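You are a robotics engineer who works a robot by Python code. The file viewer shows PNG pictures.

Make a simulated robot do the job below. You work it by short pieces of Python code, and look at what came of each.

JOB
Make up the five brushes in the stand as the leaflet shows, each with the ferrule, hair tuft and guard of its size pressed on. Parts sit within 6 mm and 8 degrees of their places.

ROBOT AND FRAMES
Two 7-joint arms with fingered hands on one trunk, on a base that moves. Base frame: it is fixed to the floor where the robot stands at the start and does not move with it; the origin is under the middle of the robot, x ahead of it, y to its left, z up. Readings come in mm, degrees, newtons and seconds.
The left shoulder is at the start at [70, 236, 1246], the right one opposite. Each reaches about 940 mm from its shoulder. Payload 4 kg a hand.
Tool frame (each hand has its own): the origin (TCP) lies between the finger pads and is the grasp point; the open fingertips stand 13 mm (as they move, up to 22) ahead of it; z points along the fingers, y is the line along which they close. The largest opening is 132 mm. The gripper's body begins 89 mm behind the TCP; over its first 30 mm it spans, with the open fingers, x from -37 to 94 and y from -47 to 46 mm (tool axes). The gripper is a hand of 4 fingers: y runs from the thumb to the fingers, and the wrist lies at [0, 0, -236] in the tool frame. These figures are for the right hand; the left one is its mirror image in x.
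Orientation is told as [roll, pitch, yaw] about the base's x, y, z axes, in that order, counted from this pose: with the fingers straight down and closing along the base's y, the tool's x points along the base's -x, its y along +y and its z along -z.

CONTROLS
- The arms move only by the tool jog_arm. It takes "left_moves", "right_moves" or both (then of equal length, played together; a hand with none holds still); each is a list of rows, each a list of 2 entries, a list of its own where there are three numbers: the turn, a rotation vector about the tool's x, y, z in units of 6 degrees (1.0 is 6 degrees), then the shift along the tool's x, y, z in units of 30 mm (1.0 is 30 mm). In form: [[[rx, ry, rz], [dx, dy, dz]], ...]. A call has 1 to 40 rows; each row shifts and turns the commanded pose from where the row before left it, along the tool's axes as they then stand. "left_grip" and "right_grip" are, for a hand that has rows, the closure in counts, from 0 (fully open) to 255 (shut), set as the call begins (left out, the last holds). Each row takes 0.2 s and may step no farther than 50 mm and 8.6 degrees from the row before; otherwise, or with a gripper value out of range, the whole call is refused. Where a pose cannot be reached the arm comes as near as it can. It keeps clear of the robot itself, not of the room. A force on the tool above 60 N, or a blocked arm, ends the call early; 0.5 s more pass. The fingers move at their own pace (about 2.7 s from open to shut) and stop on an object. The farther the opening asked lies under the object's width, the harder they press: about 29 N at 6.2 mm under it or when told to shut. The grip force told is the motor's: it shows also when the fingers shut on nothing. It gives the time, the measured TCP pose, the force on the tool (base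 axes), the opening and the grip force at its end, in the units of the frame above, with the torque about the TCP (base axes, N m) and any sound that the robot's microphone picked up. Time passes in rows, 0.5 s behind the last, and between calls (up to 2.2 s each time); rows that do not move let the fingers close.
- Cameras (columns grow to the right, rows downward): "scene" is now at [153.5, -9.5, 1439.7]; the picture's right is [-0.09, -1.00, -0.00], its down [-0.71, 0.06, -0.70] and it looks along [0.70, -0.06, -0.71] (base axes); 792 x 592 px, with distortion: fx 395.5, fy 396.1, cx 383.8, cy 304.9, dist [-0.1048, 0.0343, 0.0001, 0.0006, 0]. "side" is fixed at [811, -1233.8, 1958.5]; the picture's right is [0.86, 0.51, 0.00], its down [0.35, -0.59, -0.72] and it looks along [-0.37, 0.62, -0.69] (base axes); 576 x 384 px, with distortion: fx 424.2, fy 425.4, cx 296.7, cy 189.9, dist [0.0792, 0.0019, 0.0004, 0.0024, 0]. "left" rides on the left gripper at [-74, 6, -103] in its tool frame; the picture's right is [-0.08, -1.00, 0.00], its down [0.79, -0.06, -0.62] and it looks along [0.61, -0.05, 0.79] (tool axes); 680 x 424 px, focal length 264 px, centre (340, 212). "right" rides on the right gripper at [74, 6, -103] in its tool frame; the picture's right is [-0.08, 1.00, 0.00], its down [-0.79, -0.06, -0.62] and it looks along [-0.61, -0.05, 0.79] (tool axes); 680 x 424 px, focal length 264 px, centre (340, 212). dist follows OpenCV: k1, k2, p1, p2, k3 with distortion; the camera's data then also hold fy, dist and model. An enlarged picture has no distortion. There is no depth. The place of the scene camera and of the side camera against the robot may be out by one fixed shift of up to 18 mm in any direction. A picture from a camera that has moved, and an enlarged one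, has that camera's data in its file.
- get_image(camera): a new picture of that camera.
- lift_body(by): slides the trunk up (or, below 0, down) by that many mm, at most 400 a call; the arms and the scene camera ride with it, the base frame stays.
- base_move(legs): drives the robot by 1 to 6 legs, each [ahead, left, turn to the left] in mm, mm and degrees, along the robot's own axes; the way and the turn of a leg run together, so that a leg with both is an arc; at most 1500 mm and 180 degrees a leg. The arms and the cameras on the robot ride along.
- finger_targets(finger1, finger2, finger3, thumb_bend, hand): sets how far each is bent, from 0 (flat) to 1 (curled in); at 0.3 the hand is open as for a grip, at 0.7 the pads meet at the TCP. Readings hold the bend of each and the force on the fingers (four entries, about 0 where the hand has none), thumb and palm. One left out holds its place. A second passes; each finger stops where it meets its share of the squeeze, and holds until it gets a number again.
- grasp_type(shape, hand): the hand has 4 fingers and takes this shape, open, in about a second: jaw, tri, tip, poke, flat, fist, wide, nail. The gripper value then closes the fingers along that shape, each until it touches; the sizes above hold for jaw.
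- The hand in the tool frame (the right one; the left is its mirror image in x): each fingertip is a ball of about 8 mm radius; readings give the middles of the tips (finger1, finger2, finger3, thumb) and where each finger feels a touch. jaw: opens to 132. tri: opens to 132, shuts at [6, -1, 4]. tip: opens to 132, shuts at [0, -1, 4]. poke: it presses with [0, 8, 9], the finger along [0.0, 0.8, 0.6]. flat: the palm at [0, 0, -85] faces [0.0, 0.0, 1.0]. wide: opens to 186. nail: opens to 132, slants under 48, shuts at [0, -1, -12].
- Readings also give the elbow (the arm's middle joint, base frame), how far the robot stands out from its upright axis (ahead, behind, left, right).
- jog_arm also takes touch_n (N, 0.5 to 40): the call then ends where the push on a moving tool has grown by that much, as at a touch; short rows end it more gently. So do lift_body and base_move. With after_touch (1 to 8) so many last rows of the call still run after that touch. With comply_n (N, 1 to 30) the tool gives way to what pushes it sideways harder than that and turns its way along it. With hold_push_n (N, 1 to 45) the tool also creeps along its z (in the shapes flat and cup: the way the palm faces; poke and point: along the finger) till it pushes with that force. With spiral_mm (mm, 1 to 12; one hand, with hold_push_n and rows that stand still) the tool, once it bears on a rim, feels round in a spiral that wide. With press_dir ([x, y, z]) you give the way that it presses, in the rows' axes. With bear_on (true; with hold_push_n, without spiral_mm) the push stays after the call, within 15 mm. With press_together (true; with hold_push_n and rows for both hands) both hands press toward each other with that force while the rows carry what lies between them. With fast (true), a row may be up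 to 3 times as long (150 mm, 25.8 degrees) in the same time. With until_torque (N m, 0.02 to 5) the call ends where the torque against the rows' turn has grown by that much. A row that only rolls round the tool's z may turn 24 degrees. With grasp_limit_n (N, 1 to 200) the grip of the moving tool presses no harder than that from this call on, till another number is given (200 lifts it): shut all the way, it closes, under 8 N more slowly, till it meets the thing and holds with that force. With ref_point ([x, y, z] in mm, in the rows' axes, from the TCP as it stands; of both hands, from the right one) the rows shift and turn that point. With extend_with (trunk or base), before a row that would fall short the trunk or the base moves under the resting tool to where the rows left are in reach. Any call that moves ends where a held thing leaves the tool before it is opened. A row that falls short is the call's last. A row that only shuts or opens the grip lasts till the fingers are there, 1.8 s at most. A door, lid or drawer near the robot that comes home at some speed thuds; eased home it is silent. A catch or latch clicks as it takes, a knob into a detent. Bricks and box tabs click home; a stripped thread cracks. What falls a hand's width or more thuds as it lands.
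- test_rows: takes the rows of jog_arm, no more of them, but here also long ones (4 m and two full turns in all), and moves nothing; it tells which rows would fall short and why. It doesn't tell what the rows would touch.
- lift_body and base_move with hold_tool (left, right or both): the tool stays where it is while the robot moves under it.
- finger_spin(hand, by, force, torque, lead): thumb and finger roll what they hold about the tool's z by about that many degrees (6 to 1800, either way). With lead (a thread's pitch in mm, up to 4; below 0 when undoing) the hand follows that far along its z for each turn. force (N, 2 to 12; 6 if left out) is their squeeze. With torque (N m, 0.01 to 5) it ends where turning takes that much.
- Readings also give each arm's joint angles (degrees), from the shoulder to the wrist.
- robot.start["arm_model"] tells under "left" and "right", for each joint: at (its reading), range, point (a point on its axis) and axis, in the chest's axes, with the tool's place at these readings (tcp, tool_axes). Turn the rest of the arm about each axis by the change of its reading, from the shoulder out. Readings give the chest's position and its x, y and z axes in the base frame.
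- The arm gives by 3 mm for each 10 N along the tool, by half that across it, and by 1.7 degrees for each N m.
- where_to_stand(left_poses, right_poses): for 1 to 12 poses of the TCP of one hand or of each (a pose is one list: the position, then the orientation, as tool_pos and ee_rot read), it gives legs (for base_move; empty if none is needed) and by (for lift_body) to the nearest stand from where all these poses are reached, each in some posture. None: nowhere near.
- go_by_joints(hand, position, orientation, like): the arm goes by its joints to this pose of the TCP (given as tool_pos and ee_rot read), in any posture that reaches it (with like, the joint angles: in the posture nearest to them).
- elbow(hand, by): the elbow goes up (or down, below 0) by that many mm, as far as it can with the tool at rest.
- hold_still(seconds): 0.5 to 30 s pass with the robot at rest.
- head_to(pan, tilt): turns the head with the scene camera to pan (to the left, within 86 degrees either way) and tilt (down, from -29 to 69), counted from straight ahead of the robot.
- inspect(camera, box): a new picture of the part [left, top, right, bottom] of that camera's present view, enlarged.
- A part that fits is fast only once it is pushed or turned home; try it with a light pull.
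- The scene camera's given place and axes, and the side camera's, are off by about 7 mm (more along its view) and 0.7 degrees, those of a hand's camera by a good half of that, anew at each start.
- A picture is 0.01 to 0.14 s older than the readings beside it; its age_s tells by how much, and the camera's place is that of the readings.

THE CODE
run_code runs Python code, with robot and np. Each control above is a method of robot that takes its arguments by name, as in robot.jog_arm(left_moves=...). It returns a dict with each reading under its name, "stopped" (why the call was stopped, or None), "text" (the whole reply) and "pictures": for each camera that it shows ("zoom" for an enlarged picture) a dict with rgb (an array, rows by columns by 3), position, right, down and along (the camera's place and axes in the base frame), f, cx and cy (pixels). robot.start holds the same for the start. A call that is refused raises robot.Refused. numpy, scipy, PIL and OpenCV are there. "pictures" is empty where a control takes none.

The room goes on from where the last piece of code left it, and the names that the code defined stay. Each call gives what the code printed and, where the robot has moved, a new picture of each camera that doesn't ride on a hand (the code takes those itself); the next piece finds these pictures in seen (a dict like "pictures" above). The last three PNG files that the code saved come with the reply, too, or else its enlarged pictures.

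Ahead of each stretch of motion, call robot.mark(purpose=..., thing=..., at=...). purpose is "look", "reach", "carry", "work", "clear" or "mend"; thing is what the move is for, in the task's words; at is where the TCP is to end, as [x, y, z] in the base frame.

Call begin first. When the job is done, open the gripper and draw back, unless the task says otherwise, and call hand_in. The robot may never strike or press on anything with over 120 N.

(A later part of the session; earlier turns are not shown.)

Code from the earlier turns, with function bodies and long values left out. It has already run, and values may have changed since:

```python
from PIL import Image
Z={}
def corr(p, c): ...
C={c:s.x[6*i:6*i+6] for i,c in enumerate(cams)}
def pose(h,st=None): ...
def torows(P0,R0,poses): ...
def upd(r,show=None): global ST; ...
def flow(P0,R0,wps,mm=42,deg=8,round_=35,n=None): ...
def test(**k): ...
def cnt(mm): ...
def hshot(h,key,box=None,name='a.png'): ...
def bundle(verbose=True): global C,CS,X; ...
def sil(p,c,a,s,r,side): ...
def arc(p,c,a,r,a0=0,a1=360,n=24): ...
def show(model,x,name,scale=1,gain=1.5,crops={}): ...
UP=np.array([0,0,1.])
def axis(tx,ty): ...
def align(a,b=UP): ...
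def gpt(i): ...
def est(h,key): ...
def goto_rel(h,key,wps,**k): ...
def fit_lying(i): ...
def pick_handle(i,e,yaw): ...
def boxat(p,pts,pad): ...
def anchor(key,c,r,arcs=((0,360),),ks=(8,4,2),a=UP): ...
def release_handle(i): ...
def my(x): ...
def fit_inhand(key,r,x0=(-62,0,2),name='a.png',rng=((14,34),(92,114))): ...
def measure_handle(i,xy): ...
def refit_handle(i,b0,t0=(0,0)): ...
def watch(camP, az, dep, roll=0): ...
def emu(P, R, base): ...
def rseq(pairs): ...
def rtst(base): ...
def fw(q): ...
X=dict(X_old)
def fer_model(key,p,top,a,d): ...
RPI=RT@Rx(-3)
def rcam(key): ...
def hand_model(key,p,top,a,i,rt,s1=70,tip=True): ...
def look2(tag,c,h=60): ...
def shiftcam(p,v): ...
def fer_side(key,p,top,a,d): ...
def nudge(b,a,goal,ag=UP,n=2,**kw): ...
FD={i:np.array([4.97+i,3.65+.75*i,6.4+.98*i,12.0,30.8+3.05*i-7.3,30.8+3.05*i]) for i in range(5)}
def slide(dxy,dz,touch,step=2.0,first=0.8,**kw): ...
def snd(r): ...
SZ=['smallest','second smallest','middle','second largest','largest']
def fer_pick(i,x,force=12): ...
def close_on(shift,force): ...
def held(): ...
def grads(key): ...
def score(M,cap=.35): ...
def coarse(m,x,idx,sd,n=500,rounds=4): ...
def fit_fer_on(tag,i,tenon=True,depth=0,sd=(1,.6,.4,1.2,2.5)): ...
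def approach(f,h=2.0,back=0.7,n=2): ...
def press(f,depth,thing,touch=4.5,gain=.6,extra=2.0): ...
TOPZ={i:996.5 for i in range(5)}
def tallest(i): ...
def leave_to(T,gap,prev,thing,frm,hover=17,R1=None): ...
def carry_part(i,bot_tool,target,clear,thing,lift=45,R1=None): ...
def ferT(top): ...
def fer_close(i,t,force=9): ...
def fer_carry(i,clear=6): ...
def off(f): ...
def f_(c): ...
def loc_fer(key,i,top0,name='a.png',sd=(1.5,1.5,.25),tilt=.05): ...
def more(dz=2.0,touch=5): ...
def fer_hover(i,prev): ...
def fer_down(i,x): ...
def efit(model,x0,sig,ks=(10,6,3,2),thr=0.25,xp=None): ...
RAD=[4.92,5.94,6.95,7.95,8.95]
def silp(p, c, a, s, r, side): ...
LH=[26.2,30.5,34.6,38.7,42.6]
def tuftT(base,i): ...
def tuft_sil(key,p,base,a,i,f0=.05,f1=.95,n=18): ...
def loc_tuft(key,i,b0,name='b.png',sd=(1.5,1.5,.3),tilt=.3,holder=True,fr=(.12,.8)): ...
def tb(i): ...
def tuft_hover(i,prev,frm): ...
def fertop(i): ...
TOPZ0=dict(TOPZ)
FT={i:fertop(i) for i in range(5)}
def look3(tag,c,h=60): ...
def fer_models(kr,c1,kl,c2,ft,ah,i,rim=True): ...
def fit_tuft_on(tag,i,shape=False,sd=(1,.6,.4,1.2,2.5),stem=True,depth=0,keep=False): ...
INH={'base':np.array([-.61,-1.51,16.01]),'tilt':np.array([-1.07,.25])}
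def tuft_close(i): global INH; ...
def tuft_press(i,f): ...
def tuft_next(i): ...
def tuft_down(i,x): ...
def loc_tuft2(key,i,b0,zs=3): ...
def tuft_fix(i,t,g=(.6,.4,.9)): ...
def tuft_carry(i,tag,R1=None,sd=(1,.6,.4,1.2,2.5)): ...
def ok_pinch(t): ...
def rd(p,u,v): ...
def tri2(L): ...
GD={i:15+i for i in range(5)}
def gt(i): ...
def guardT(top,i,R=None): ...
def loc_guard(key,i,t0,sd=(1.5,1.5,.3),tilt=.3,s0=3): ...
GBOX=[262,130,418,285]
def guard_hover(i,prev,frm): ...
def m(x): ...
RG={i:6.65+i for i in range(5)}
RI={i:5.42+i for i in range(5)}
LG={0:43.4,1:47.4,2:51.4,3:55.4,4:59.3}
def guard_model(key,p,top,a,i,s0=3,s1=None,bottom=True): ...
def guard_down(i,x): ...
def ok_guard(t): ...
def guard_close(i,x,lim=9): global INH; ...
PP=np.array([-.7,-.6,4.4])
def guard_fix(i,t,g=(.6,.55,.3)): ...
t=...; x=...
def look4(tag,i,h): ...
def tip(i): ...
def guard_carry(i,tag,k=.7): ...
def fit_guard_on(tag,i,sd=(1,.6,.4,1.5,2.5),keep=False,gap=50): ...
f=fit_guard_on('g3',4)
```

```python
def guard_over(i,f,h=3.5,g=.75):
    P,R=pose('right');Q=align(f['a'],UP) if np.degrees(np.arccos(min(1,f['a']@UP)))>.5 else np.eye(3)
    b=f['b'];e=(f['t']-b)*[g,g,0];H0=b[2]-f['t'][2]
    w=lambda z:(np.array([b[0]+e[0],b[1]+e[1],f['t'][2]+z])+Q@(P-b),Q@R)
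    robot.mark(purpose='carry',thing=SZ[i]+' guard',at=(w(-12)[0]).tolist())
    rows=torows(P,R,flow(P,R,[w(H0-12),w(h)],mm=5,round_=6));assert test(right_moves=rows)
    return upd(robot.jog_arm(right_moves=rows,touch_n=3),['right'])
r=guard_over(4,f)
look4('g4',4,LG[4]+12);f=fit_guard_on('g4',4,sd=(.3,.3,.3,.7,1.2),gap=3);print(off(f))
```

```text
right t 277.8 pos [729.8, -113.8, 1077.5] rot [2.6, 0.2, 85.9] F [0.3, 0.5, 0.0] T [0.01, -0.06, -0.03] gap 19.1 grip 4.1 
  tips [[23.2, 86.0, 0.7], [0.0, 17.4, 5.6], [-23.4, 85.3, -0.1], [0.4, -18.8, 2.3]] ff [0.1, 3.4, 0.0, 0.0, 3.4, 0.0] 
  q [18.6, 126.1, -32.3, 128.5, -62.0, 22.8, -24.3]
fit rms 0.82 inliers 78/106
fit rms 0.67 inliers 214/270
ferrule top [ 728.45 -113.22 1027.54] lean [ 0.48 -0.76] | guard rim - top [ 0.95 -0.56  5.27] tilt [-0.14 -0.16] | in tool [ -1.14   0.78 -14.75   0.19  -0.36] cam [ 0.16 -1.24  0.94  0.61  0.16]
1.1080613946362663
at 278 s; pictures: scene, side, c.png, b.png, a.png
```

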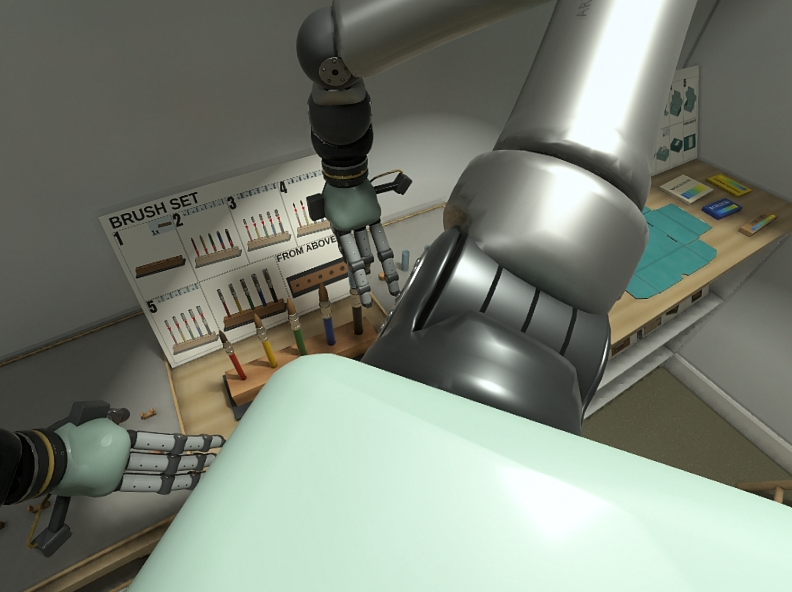

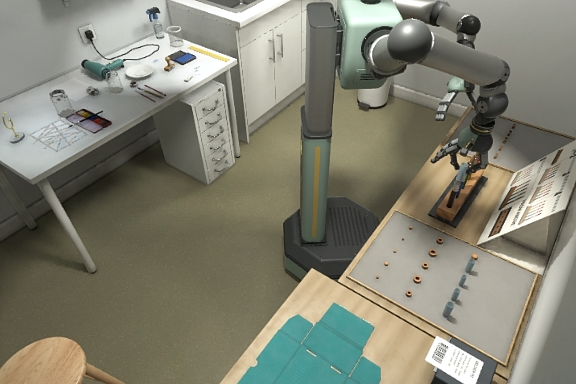

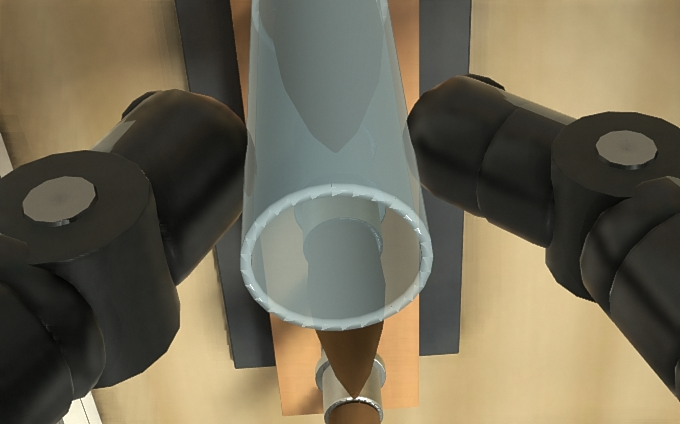

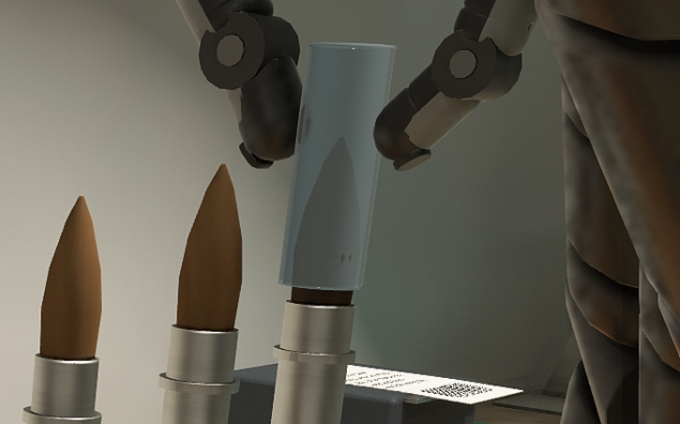

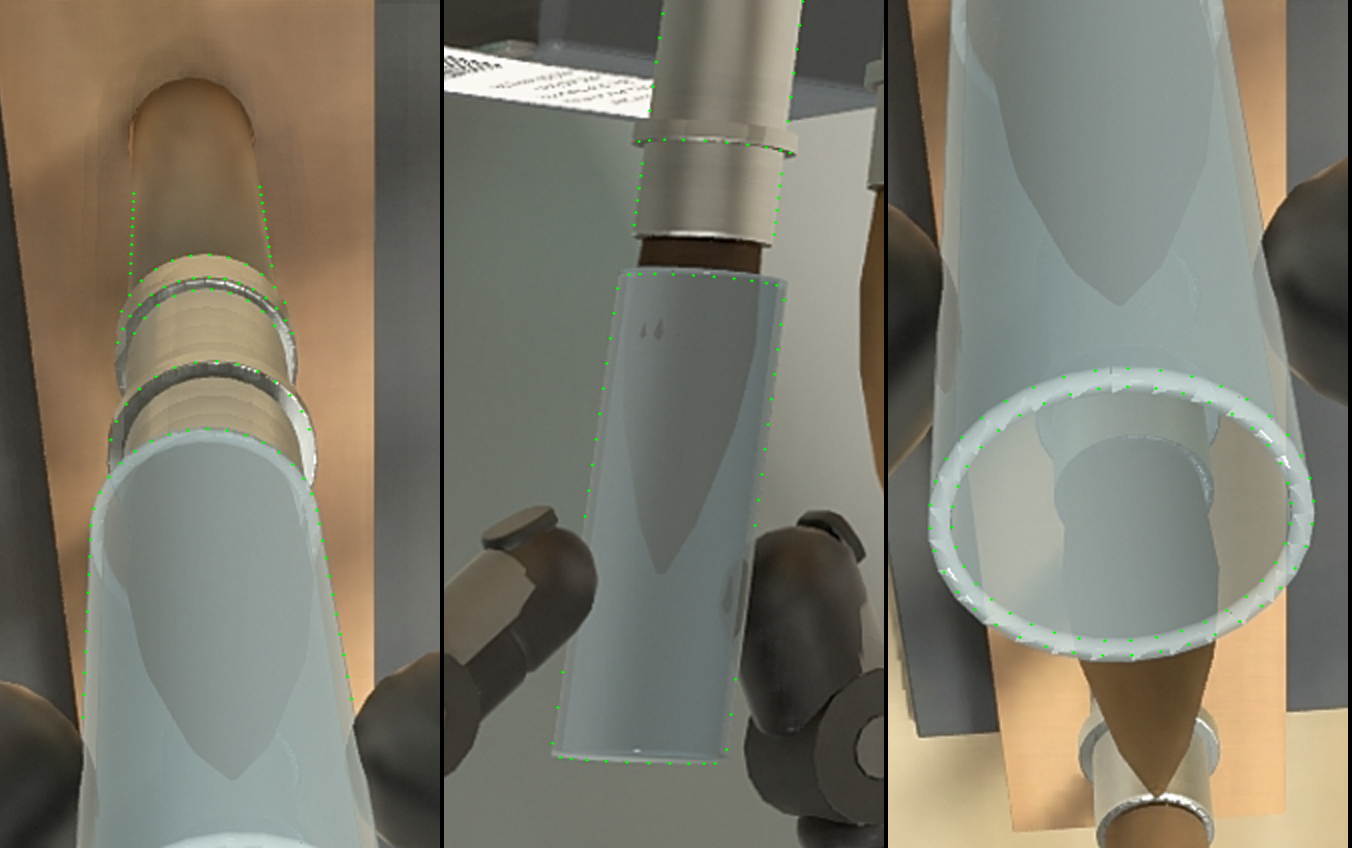

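```python
robot.mark(purpose='work',thing='largest guard',at=(pose('right')[0]+[-1.3,1,-17]).tolist())
r=slide([-1.1,.9],8.5,2.2,step=1.6,first=1.0)
look4('g4',4,LG[4]+12);f=fit_guard_on('g4',4,sd=(.3,.3,.3,.7,1.2),gap=-3);print(off(f))
```

```text
right t 279.5 pos [728.4, -112.6, 1067.4] rot [2.6, 0.2, 85.9] F [-0.3, -0.4, -0.2] T [0.0, 0.02, -0.02] gap 19.2 grip 3.8 
  tips [[23.2, 86.0, 0.7], [0.0, 17.4, 5.6], [-23.4, 85.3, -0.1], [0.4, -18.8, 2.3]] ff [0.0, 3.5, 0.0, 0.0, 3.5, 0.0] 
  q [18.1, 125.1, -32.9, 128.7, -61.5, 21.3, -23.9]
went [ -1.4   1.2 -10.1] [None, [-1.3, 11.1, 4.8], None, [0.3, -12.2, 4.2]] []
fit rms 0.67 inliers 75/94
fit rms 0.69 inliers 212/258
ferrule top [ 727.94 -112.03 1027.55] lean [ 0.27 -0.26] | guard rim - top [ 0.89 -0.08 -4.03] tilt [ 0.02 -0.16] | in tool [ -1.06   0.68 -14.94   0.36  -0.35] cam [ 0.23 -0.64  0.61  0.59  0.25]
0.8959871724819204
at 280 s; pictures: scene, side, c.png, b.png, a.png
```

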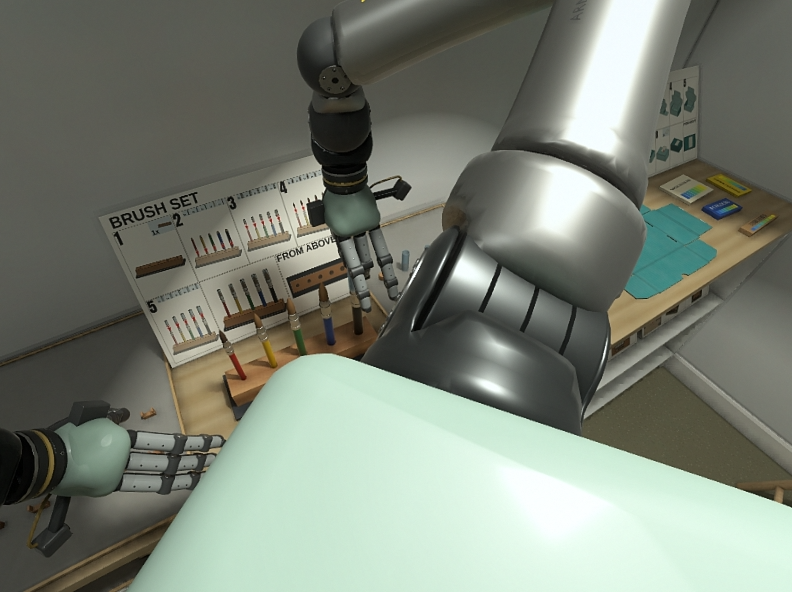

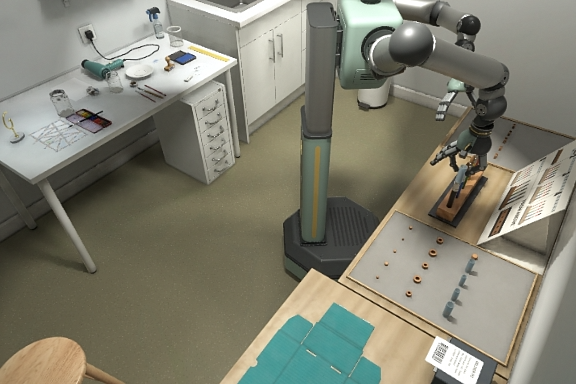

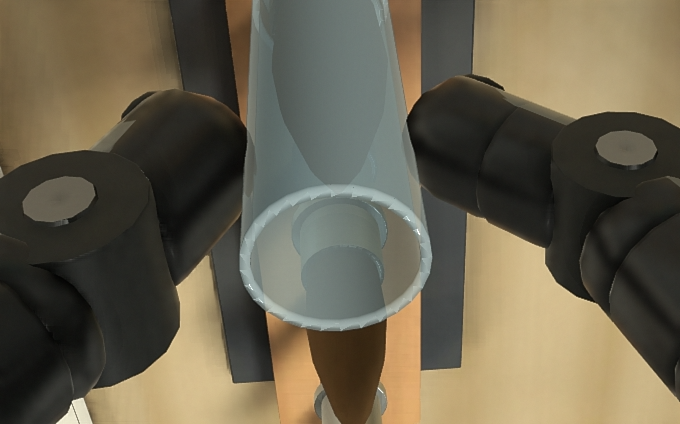

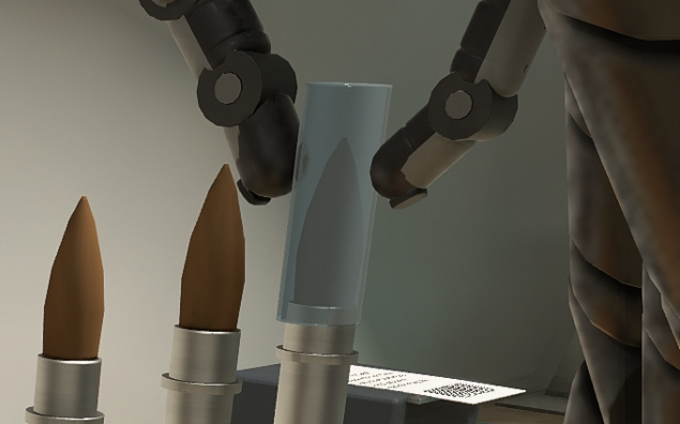

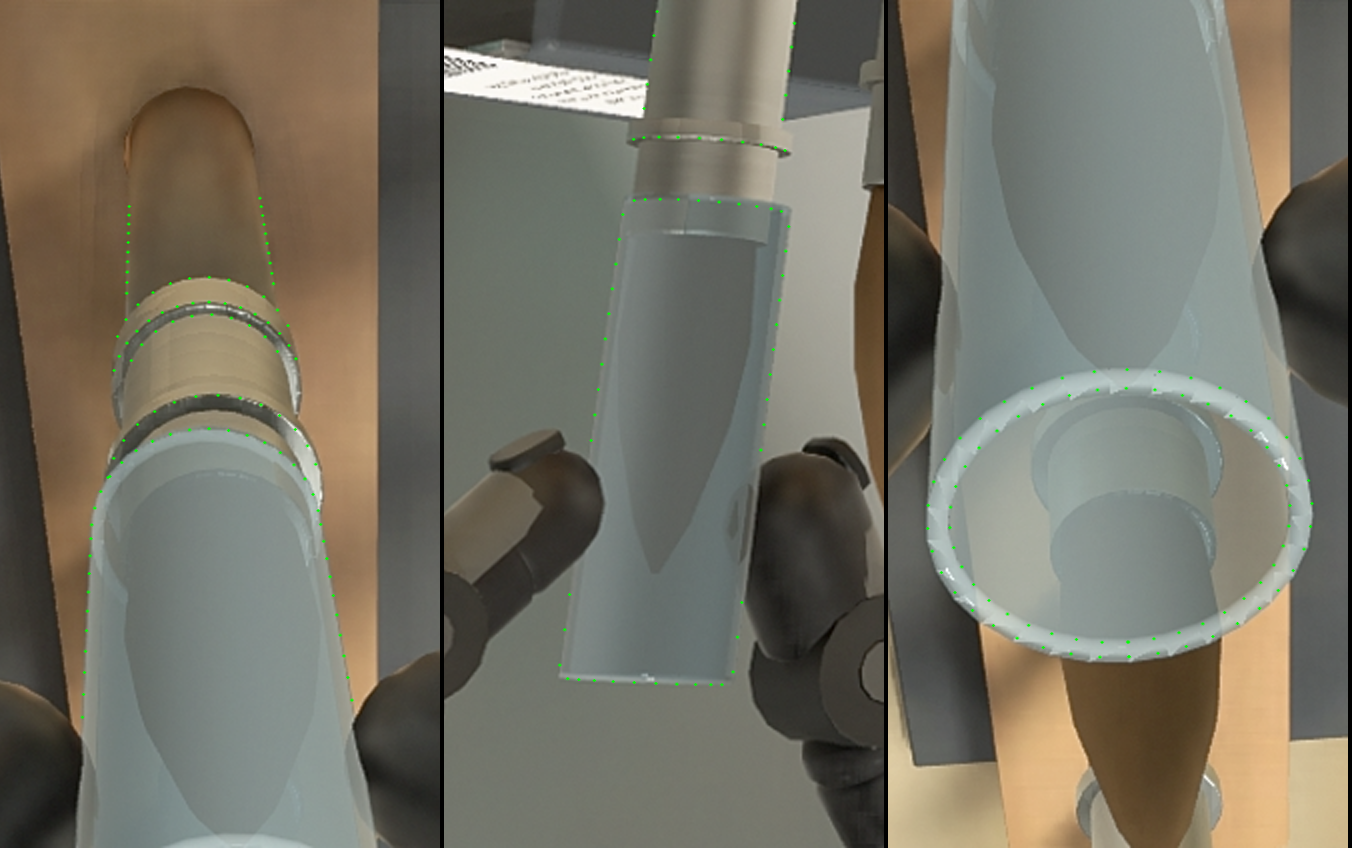

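```python
r=slide([-.4,.2],8+3.2,5.5,step=2,first=1.5)
look4('g5',4,LG[4]+12);f=fit_guard_on('g5',4,sd=(.3,.3,.8,.7,1.2),gap=-12)
```

```text
STOPPED stopped in row 6 (right hand): the force on the tool changed by as much as was asked; the commanded pose now lies on the row's line, as far along as the tool got
right t 281.7 pos [728.9, -113.5, 1058.6] rot [2.6, 0.2, 85.9] F [1.0, -0.3, 2.0] T [0.02, 0.04, 0.04] gap 19.9 grip 8.6 
  tips [[23.7, 78.1, 3.2], [-0.9, 15.9, 4.9], [-22.8, 77.8, 2.6], [0.4, -18.1, 3.2]] ff [0.0, 7.4, 0.0, 0.0, 7.4, 0.0] 
  q [17.7, 124.2, -33.7, 128.5, -61.0, 20.0, -24.1]
went [ 0.5 -0.9 -8.8] [None, [-0.4, 10.7, 3.7], None, [-0.7, -12.2, 2.5]] ['heard: snap']
fit rms 0.82 inliers 42/60
fit rms 0.77 inliers 168/224
ferrule top [ 728.4  -112.95 1027.51] lean [ 0.46 -0.65] | guard rim - top [ -0.07   0.09 -11.07] tilt [ 0.21 -0.53] | in tool [ -1.25   1.02 -16.11   0.53  -0.72] cam [-0.41 -1.38  1.29  0.5   0.35]
at 282 s; pictures: scene, side, c.png, b.png, a.png
```

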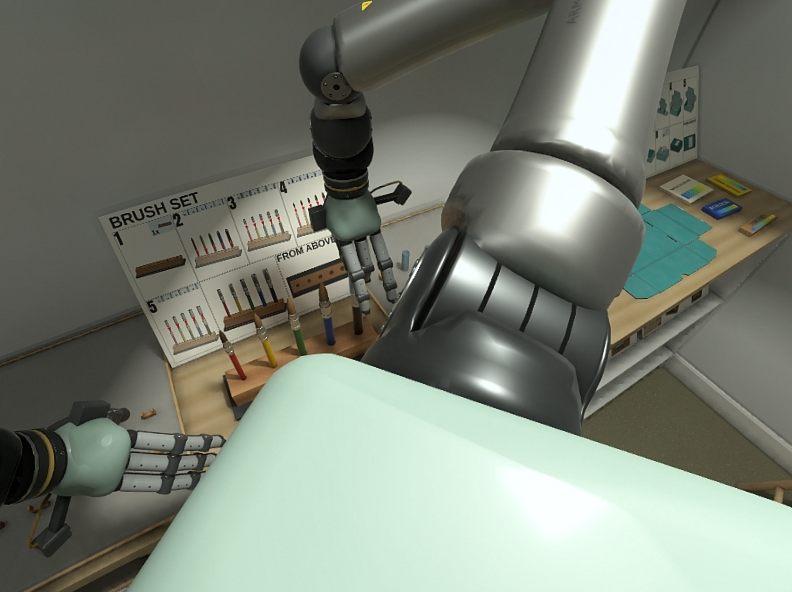

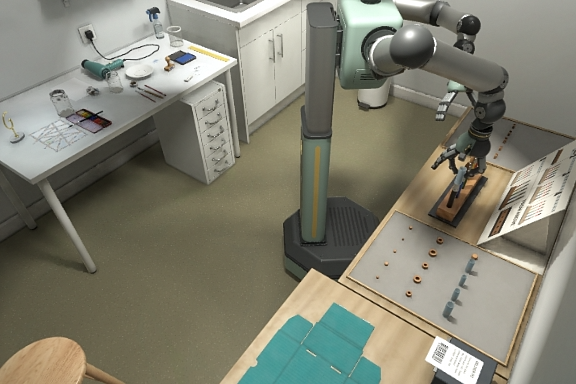

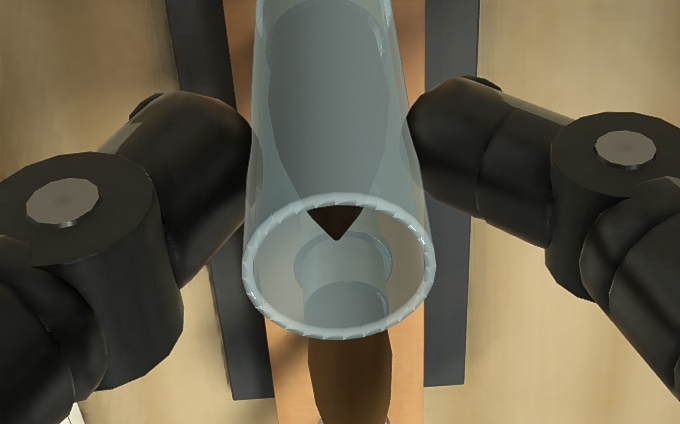

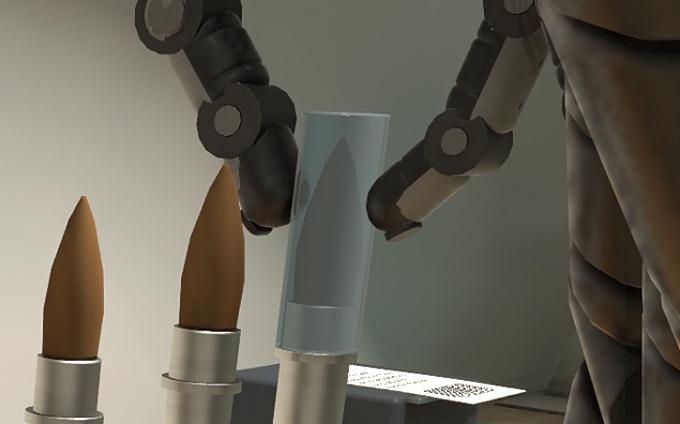

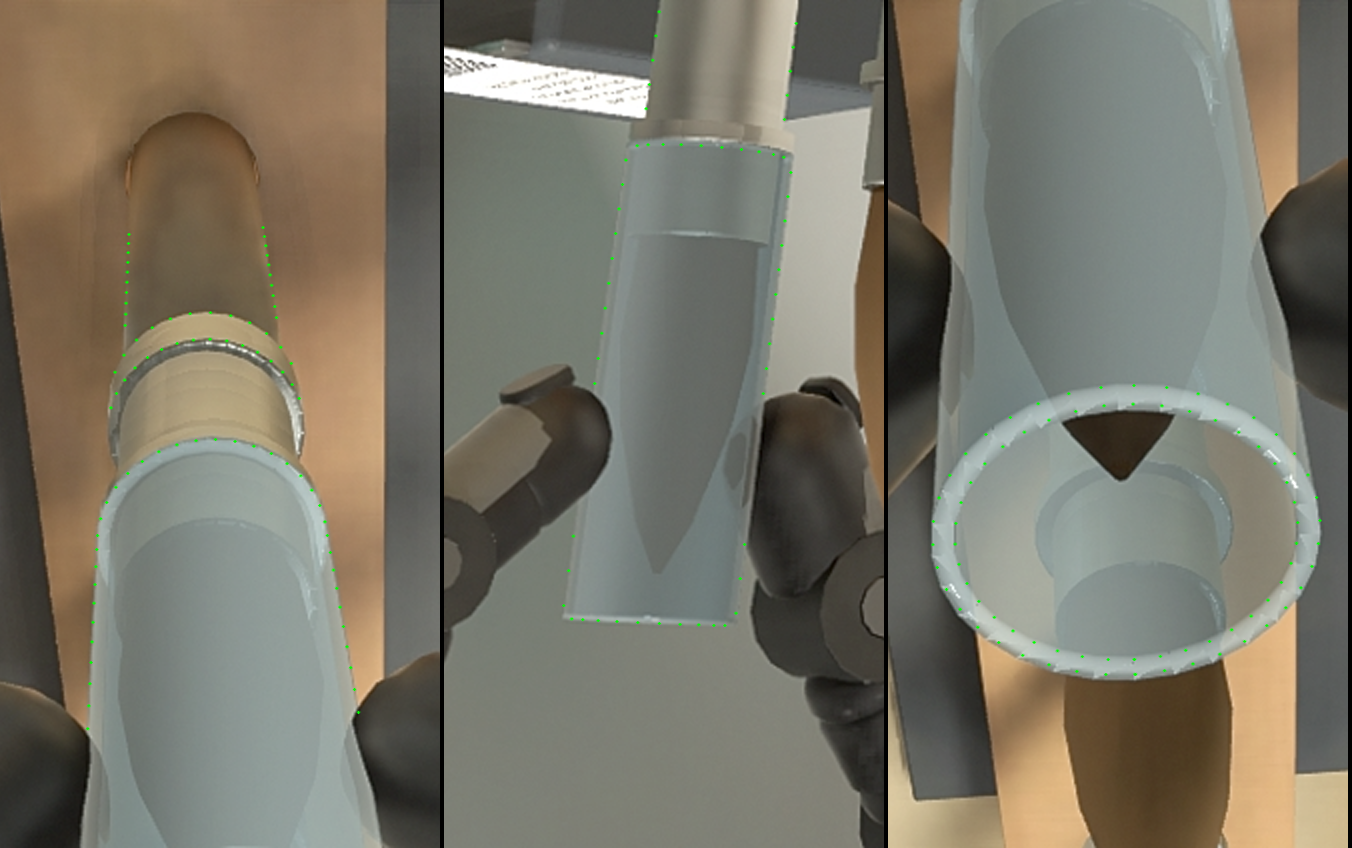

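```python
P,R=pose('right')
robot.mark(purpose='work',thing='largest guard',at=(P+[0,0,3.5]).tolist())
box=boxat(Z['lg5'],[FT[4]-[0,0,50],FT[4]+[0,0,60]],5)
hshot('left','lg6_a',box,'b.png')
r=upd(robot.jog_arm(right_moves=[[[0,0,0],(R.T@[0,0,2.0/30]).tolist()]]*2,touch_n=4),['right'])
hshot('left','lg7_a',box,'b.png')
Image.fromarray(np.hstack([Z['lg6_a']['rgb'][::-1,::-1][:,200:460],Z['lg7_a']['rgb'][::-1,::-1][:,200:460]])).resize((1040,848)).save('b.png')
```

```text
right t 282.6 pos [726.6, -112.4, 1062.3] rot [2.6, 0.2, 85.9] F [-0.5, 0.6, -0.3] T [0.0, 0.05, 0.03] gap 20.0 grip 4.2 
  tips [[22.5, 81.7, 1.0], [-0.4, 16.0, 5.1], [-23.5, 81.9, 0.7], [-0.2, -18.9, 3.3]] ff [0.0, 3.8, 0.0, 0.0, 3.8, 0.0] 
  q [17.9, 124.5, -33.4, 128.8, -61.2, 20.4, -23.9]
at 283 s; pictures: scene, side, b.png
```

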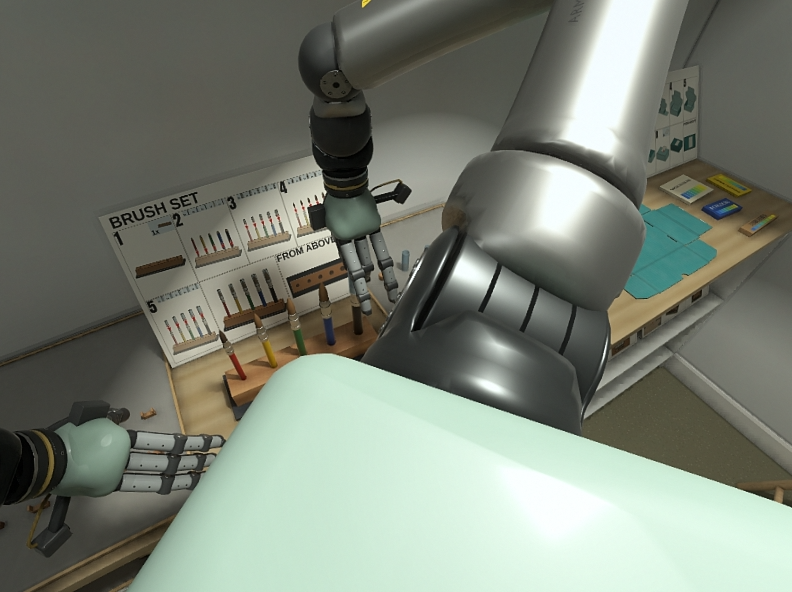

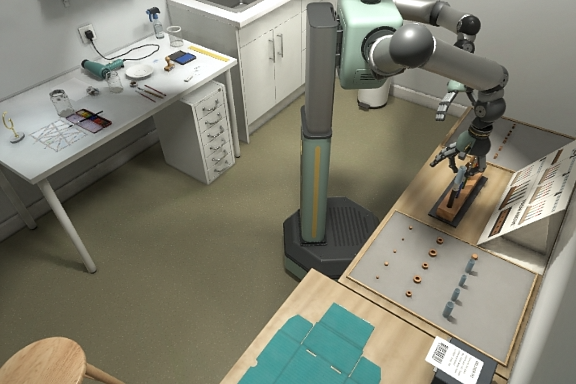

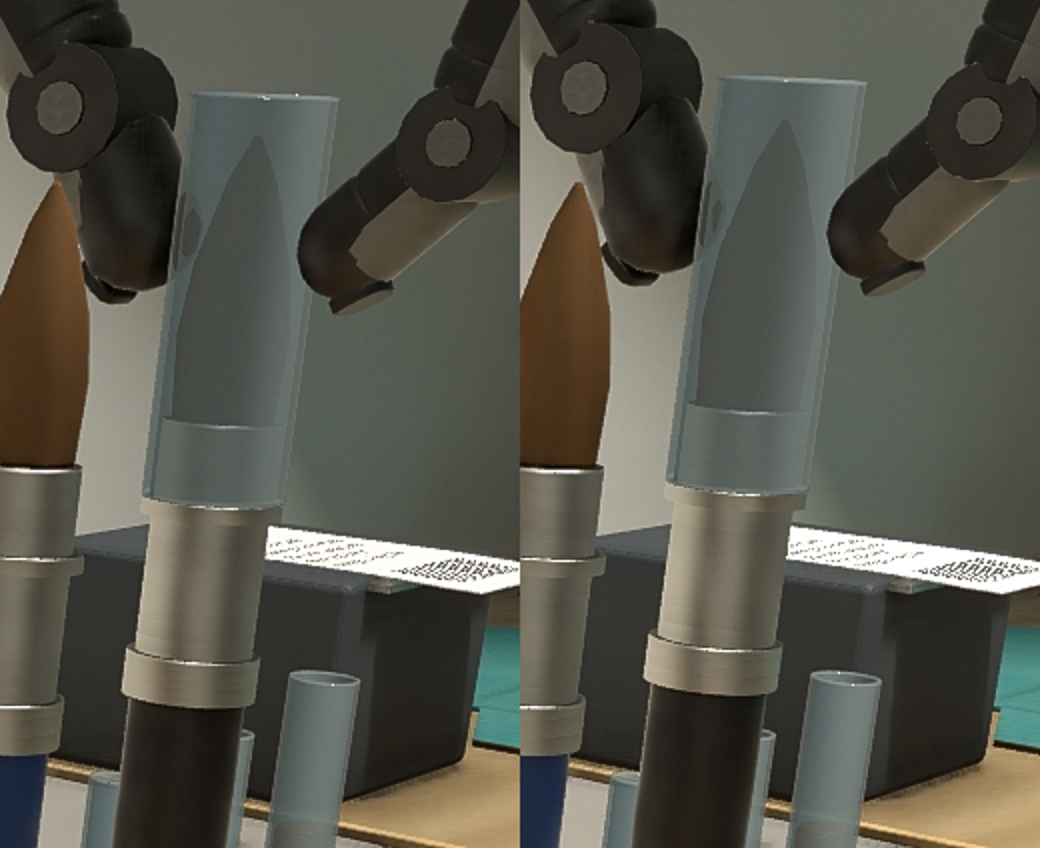

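```python
P,R=pose('right');robot.mark(purpose='work',thing='largest guard',at=(P-[0,0,3]).tolist())
r=more(3.2,3)
def guard_next(i):
    TOPZ[i+1]=TOPZ0[i+1]-12+LG[i+1]
    return guard_hover(i,SZ[i+1]+' guard',i+1)
x,t=guard_next(3)
```

```text
right t 283.7 pos [728.5, -112.8, 1059.9] rot [2.6, 0.2, 85.9] F [0.0, -0.5, 0.6] T [-0.02, 0.03, -0.03] gap 20.0 grip 3.9 
  tips [[23.0, 85.6, 0.1], [-0.4, 16.0, 5.1], [-23.1, 85.1, -0.7], [-0.2, -18.9, 3.3]] ff [0.0, 3.7, 0.0, 0.0, 3.8, 0.0] 
  q [17.7, 124.2, -33.5, 128.6, -61.1, 20.0, -23.9]
[] [None, [-0.4, 11.0, 4.1], None, [0.3, -11.1, 3.4]]
right t 289.8 pos [833.5, -486.0, 923.6] rot [3.3, 0.2, 85.9] F [-1.5, 0.3, 0.0] T [0.0, -0.03, 0.0] gap 40.4 grip 0.0 
  tips [[23.4, 101.6, -11.6], [-0.3, 28.6, 4.6], [-22.9, 102.1, -12.3], [0.6, -30.6, 3.4]] ff [0.1, 0.0, 0.0, 0.0, 0.1, 0.0] 
  q [-34.4, 100.4, -34.7, 43.9, -37.5, 51.3, -72.7]
fit rms 0.59 inliers 112/126
rg0_a top [ 838.06 -489.16  921.02   -0.16    0.15] pinch point in tool [ 2.41 -5.46 20.37]
at 290 s; pictures: scene, side, a.png, b.png
```

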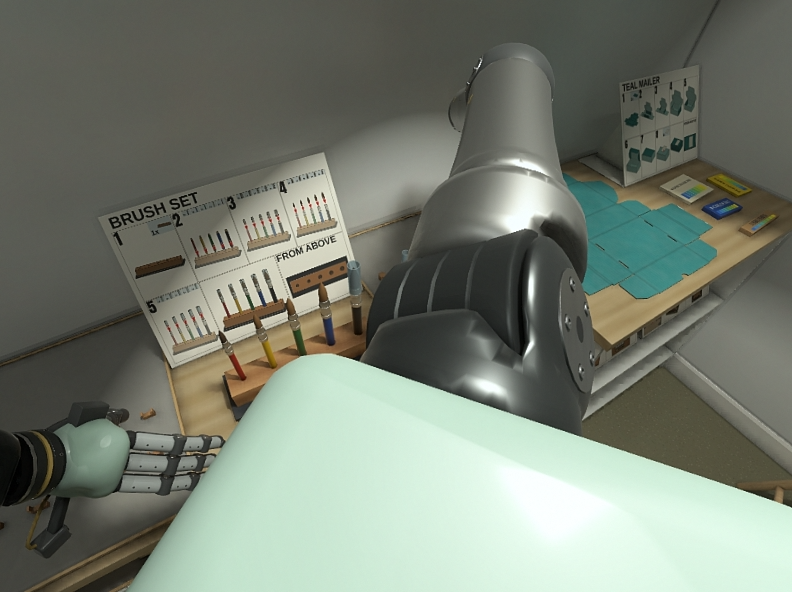

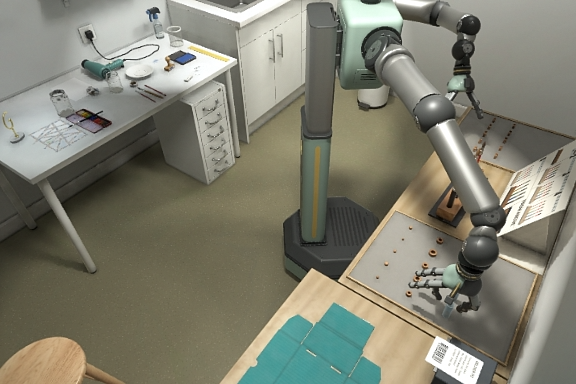

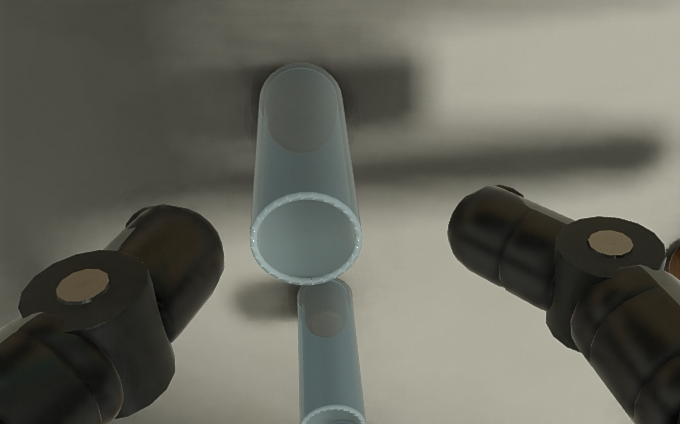

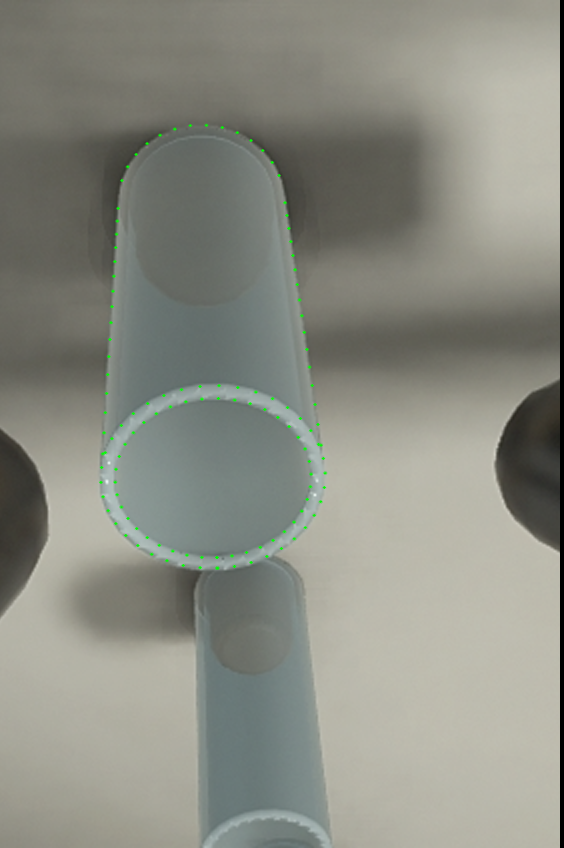

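```python
def guard_down(i,x):
    P,R=est('right','rg0_a');e=guardT(x[:3],i,R)-P;print(e)
    e[:2]-=np.sign(e[:2])*np.minimum(np.abs(e[:2]),.4)
    kw={} if np.linalg.norm(e[:2])>2.5 else dict(right_grip=cnt(2*RG[i]+14))
    goto_rel('right','rg0_a',[(P+e,R)],mm=8,**kw)
    hshot('right','rg1_a',GBOX);return loc_guard('rg1_a',i,gt(i)+[.4,.9,0],sd=(1.3,1.3,.3))
x,t=guard_down(3,x)
if ok_guard(t):x,t=guard_close(3,x)
```

```text
[  3.65  -3.4  -16.21]
right t 291.1 pos [836.7, -494.7, 905.2] rot [3.3, -0.2, 85.9] F [-0.4, -1.4, -0.4] T [-0.03, -0.02, 0.0] gap 40.4 grip 0.0 
  tips [[23.4, 101.6, -11.6], [-0.3, 28.6, 4.6], [-22.9, 102.1, -12.3], [0.6, -30.6, 3.4]] ff [0.1, 0.0, 0.1, 0.1, 0.0, 0.0] 
  q [-52.5, 99.7, -24.7, 40.7, -25.5, 55.1, -63.4]
fit rms 0.52 inliers 118/126
rg1_a top [ 837.67 -490.88  921.7    -0.29   -0.05] pinch point in tool [-3.05 -0.68  1.35]
at 291 s; pictures: scene, side, a.png, b.png
```

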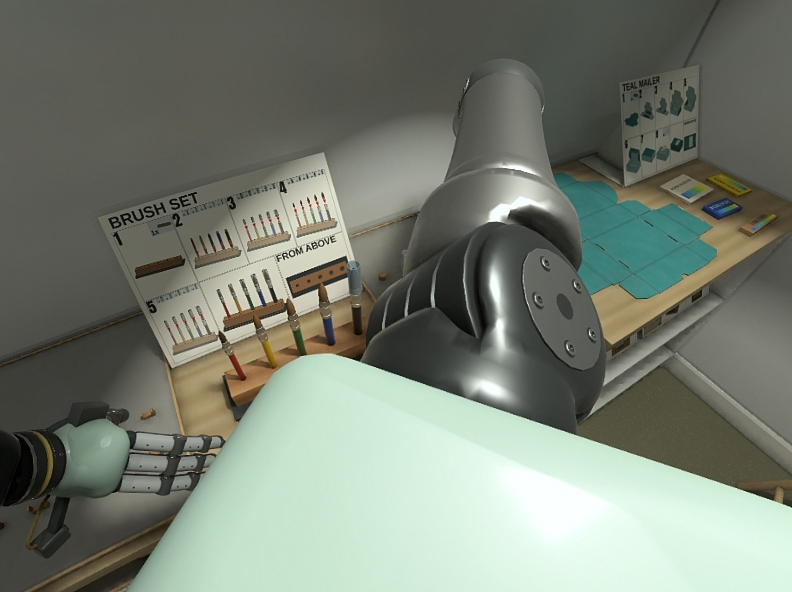

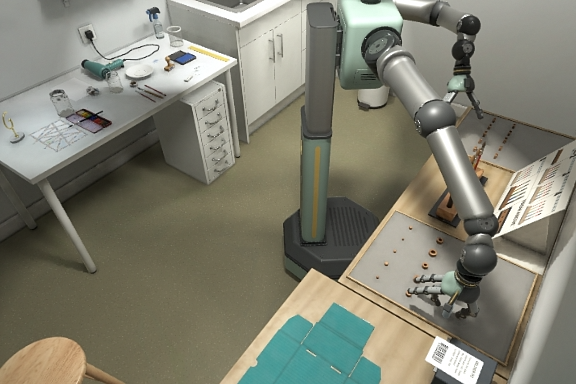

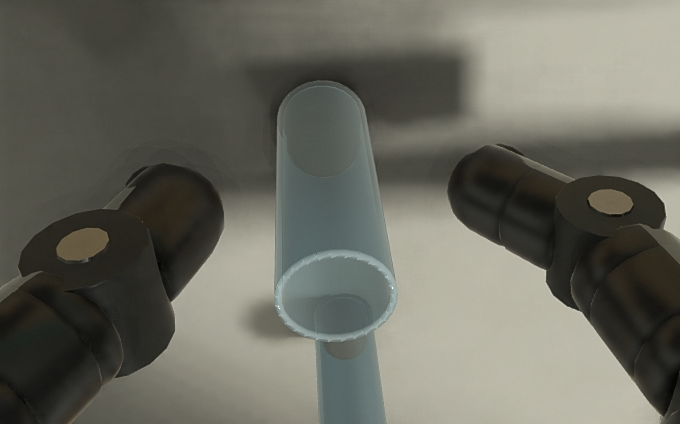

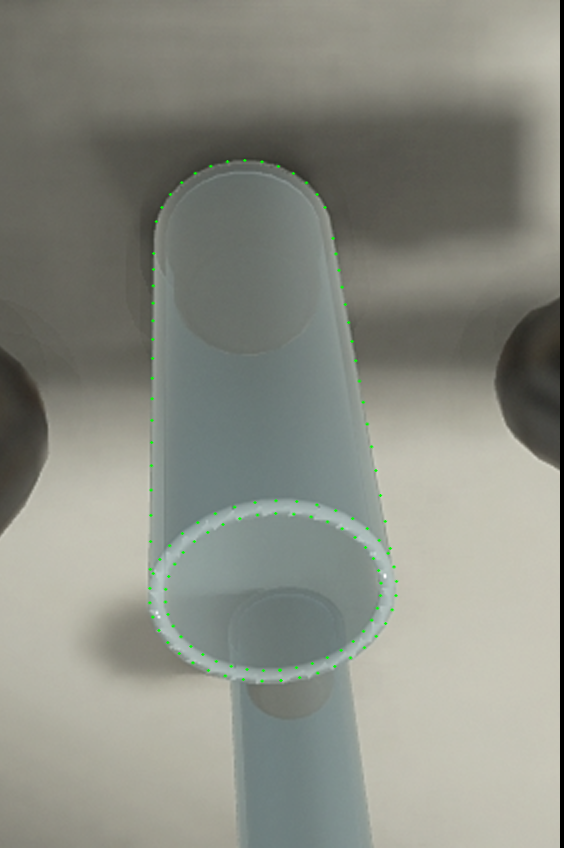

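```python
x,t=guard_fix(3,t,g=(.7,.5,.1))
if ok_guard(t):x,t=guard_close(3,x)
```

```text
right t 291.7 pos [836.9, -491.9, 905.5] rot [3.3, -0.3, 85.9] F [0.2, -0.4, -0.4] T [-0.01, 0.0, 0.0] gap 31.9 grip 5.0 
  tips [[23.4, 101.6, -11.6], [-0.1, 23.4, 4.8], [-22.9, 102.1, -12.3], [-0.4, -25.2, 3.2]] ff [0.1, 0.0, 0.1, 0.0, 0.0, 0.1] 
  q [-51.2, 99.8, -25.3, 41.2, -26.3, 54.6, -64.0]
fit rms 0.61 inliers 112/126
rg1_a top [ 838.1  -489.78  921.46   -0.21    0.  ] pinch point in tool [-1.27 -0.66  1.5 ]
right t 293.2 pos [836.8, -492.0, 905.5] rot [3.3, -0.2, 85.9] F [-0.2, -0.1, 0.5] T [-0.03, 0.01, 0.01] gap 15.4 grip 4.3 
  tips [[23.4, 90.7, -2.2], [-0.4, 14.4, 4.3], [-23.4, 94.2, -5.1], [0.1, -17.7, 3.3]] ff [0.0, 7.4, 0.0, 0.0, 7.7, 0.0] 
  q [-51.2, 99.8, -25.3, 41.2, -26.3, 54.6, -64.0]
[None, [-1.3, 9.0, 5.2], None, [-1.5, -10.7, 4.0]]
fit rms 0.59 inliers 107/126
rg2_a top [ 838.18 -488.93  922.     -0.19   -0.07] pinch point in tool [-2.31 -0.69  0.92]
at 293 s; pictures: scene, side, a.png, b.png
```

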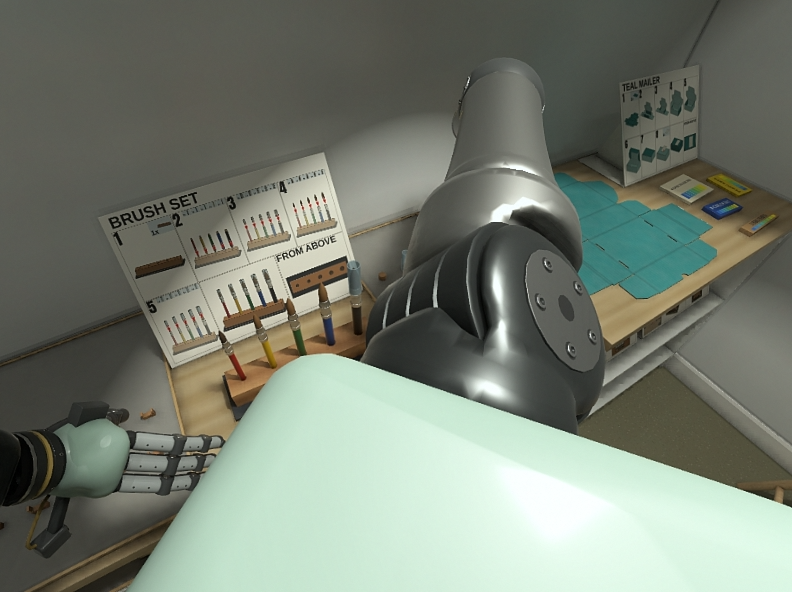

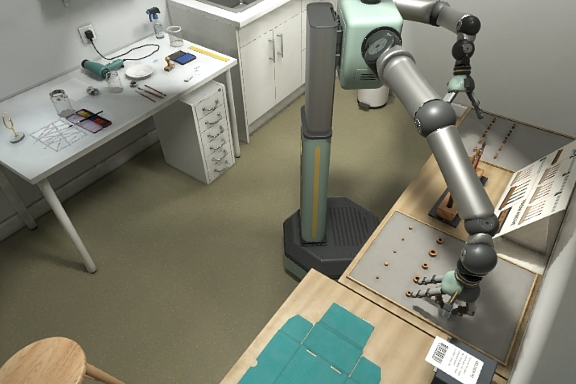

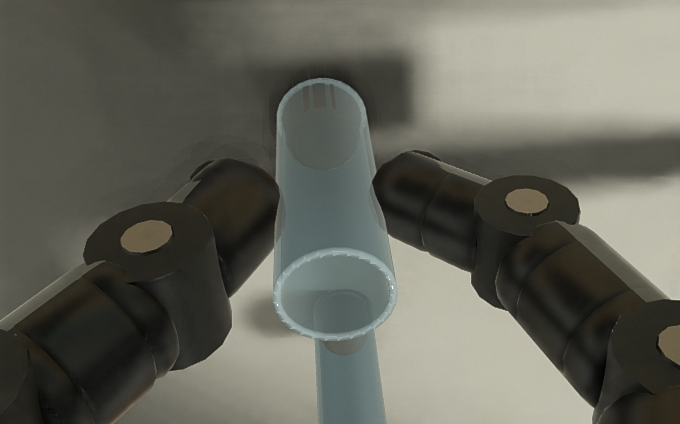

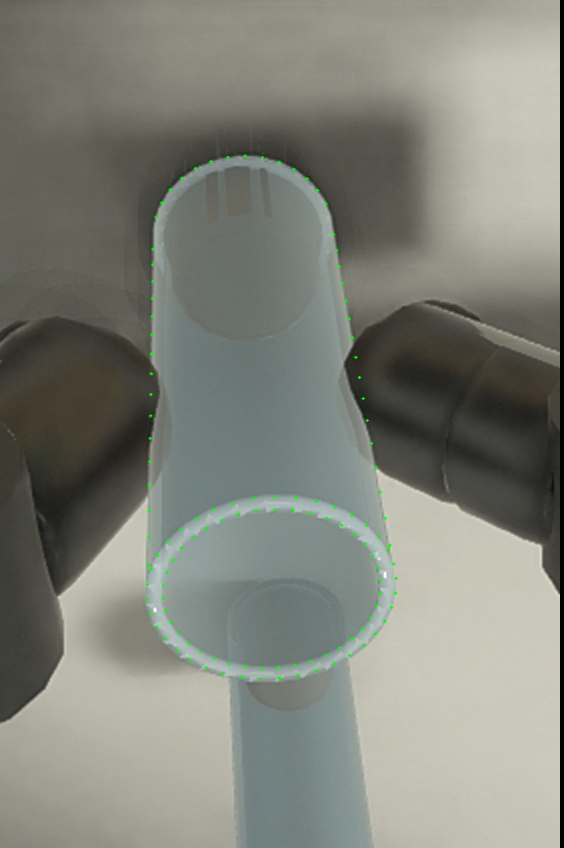

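```python
guard_carry(3,'g3');f=fit_guard_on('g3',3,sd=(1.2,.8,.5,2,3));print(off(f))
```

```text
right t 298.0 pos [731.5, -58.1, 1106.1] rot [3.1, 0.1, 86.0] F [0.4, 0.1, -0.3] T [-0.04, 0.0, -0.01] gap 15.0 grip 4.0 
  tips [[23.1, 86.1, -0.2], [-0.4, 14.4, 4.3], [-23.2, 87.1, -1.3], [-0.4, -17.7, 3.6]] ff [0.0, 3.3, 0.1, 0.0, 3.3, 0.0] 
  q [9.4, 127.3, -16.2, 129.6, -62.7, 27.8, -14.7]
fit rms 0.80 inliers 138/172
fit rms 0.64 inliers 289/336
ferrule top [ 732.76  -56.05 1024.46] lean [-0.08 -0.08] | guard rim - top [-0.72  0.12 42.41] tilt [-1.01  0.15] | in tool [ -2.99   0.47 -16.55  -1.13   0.06] cam [-0.78 -1.98  0.17 -0.32 -0.26]
0.7255135420283095
at 298 s; pictures: scene, side, c.png, b.png, a.png
```

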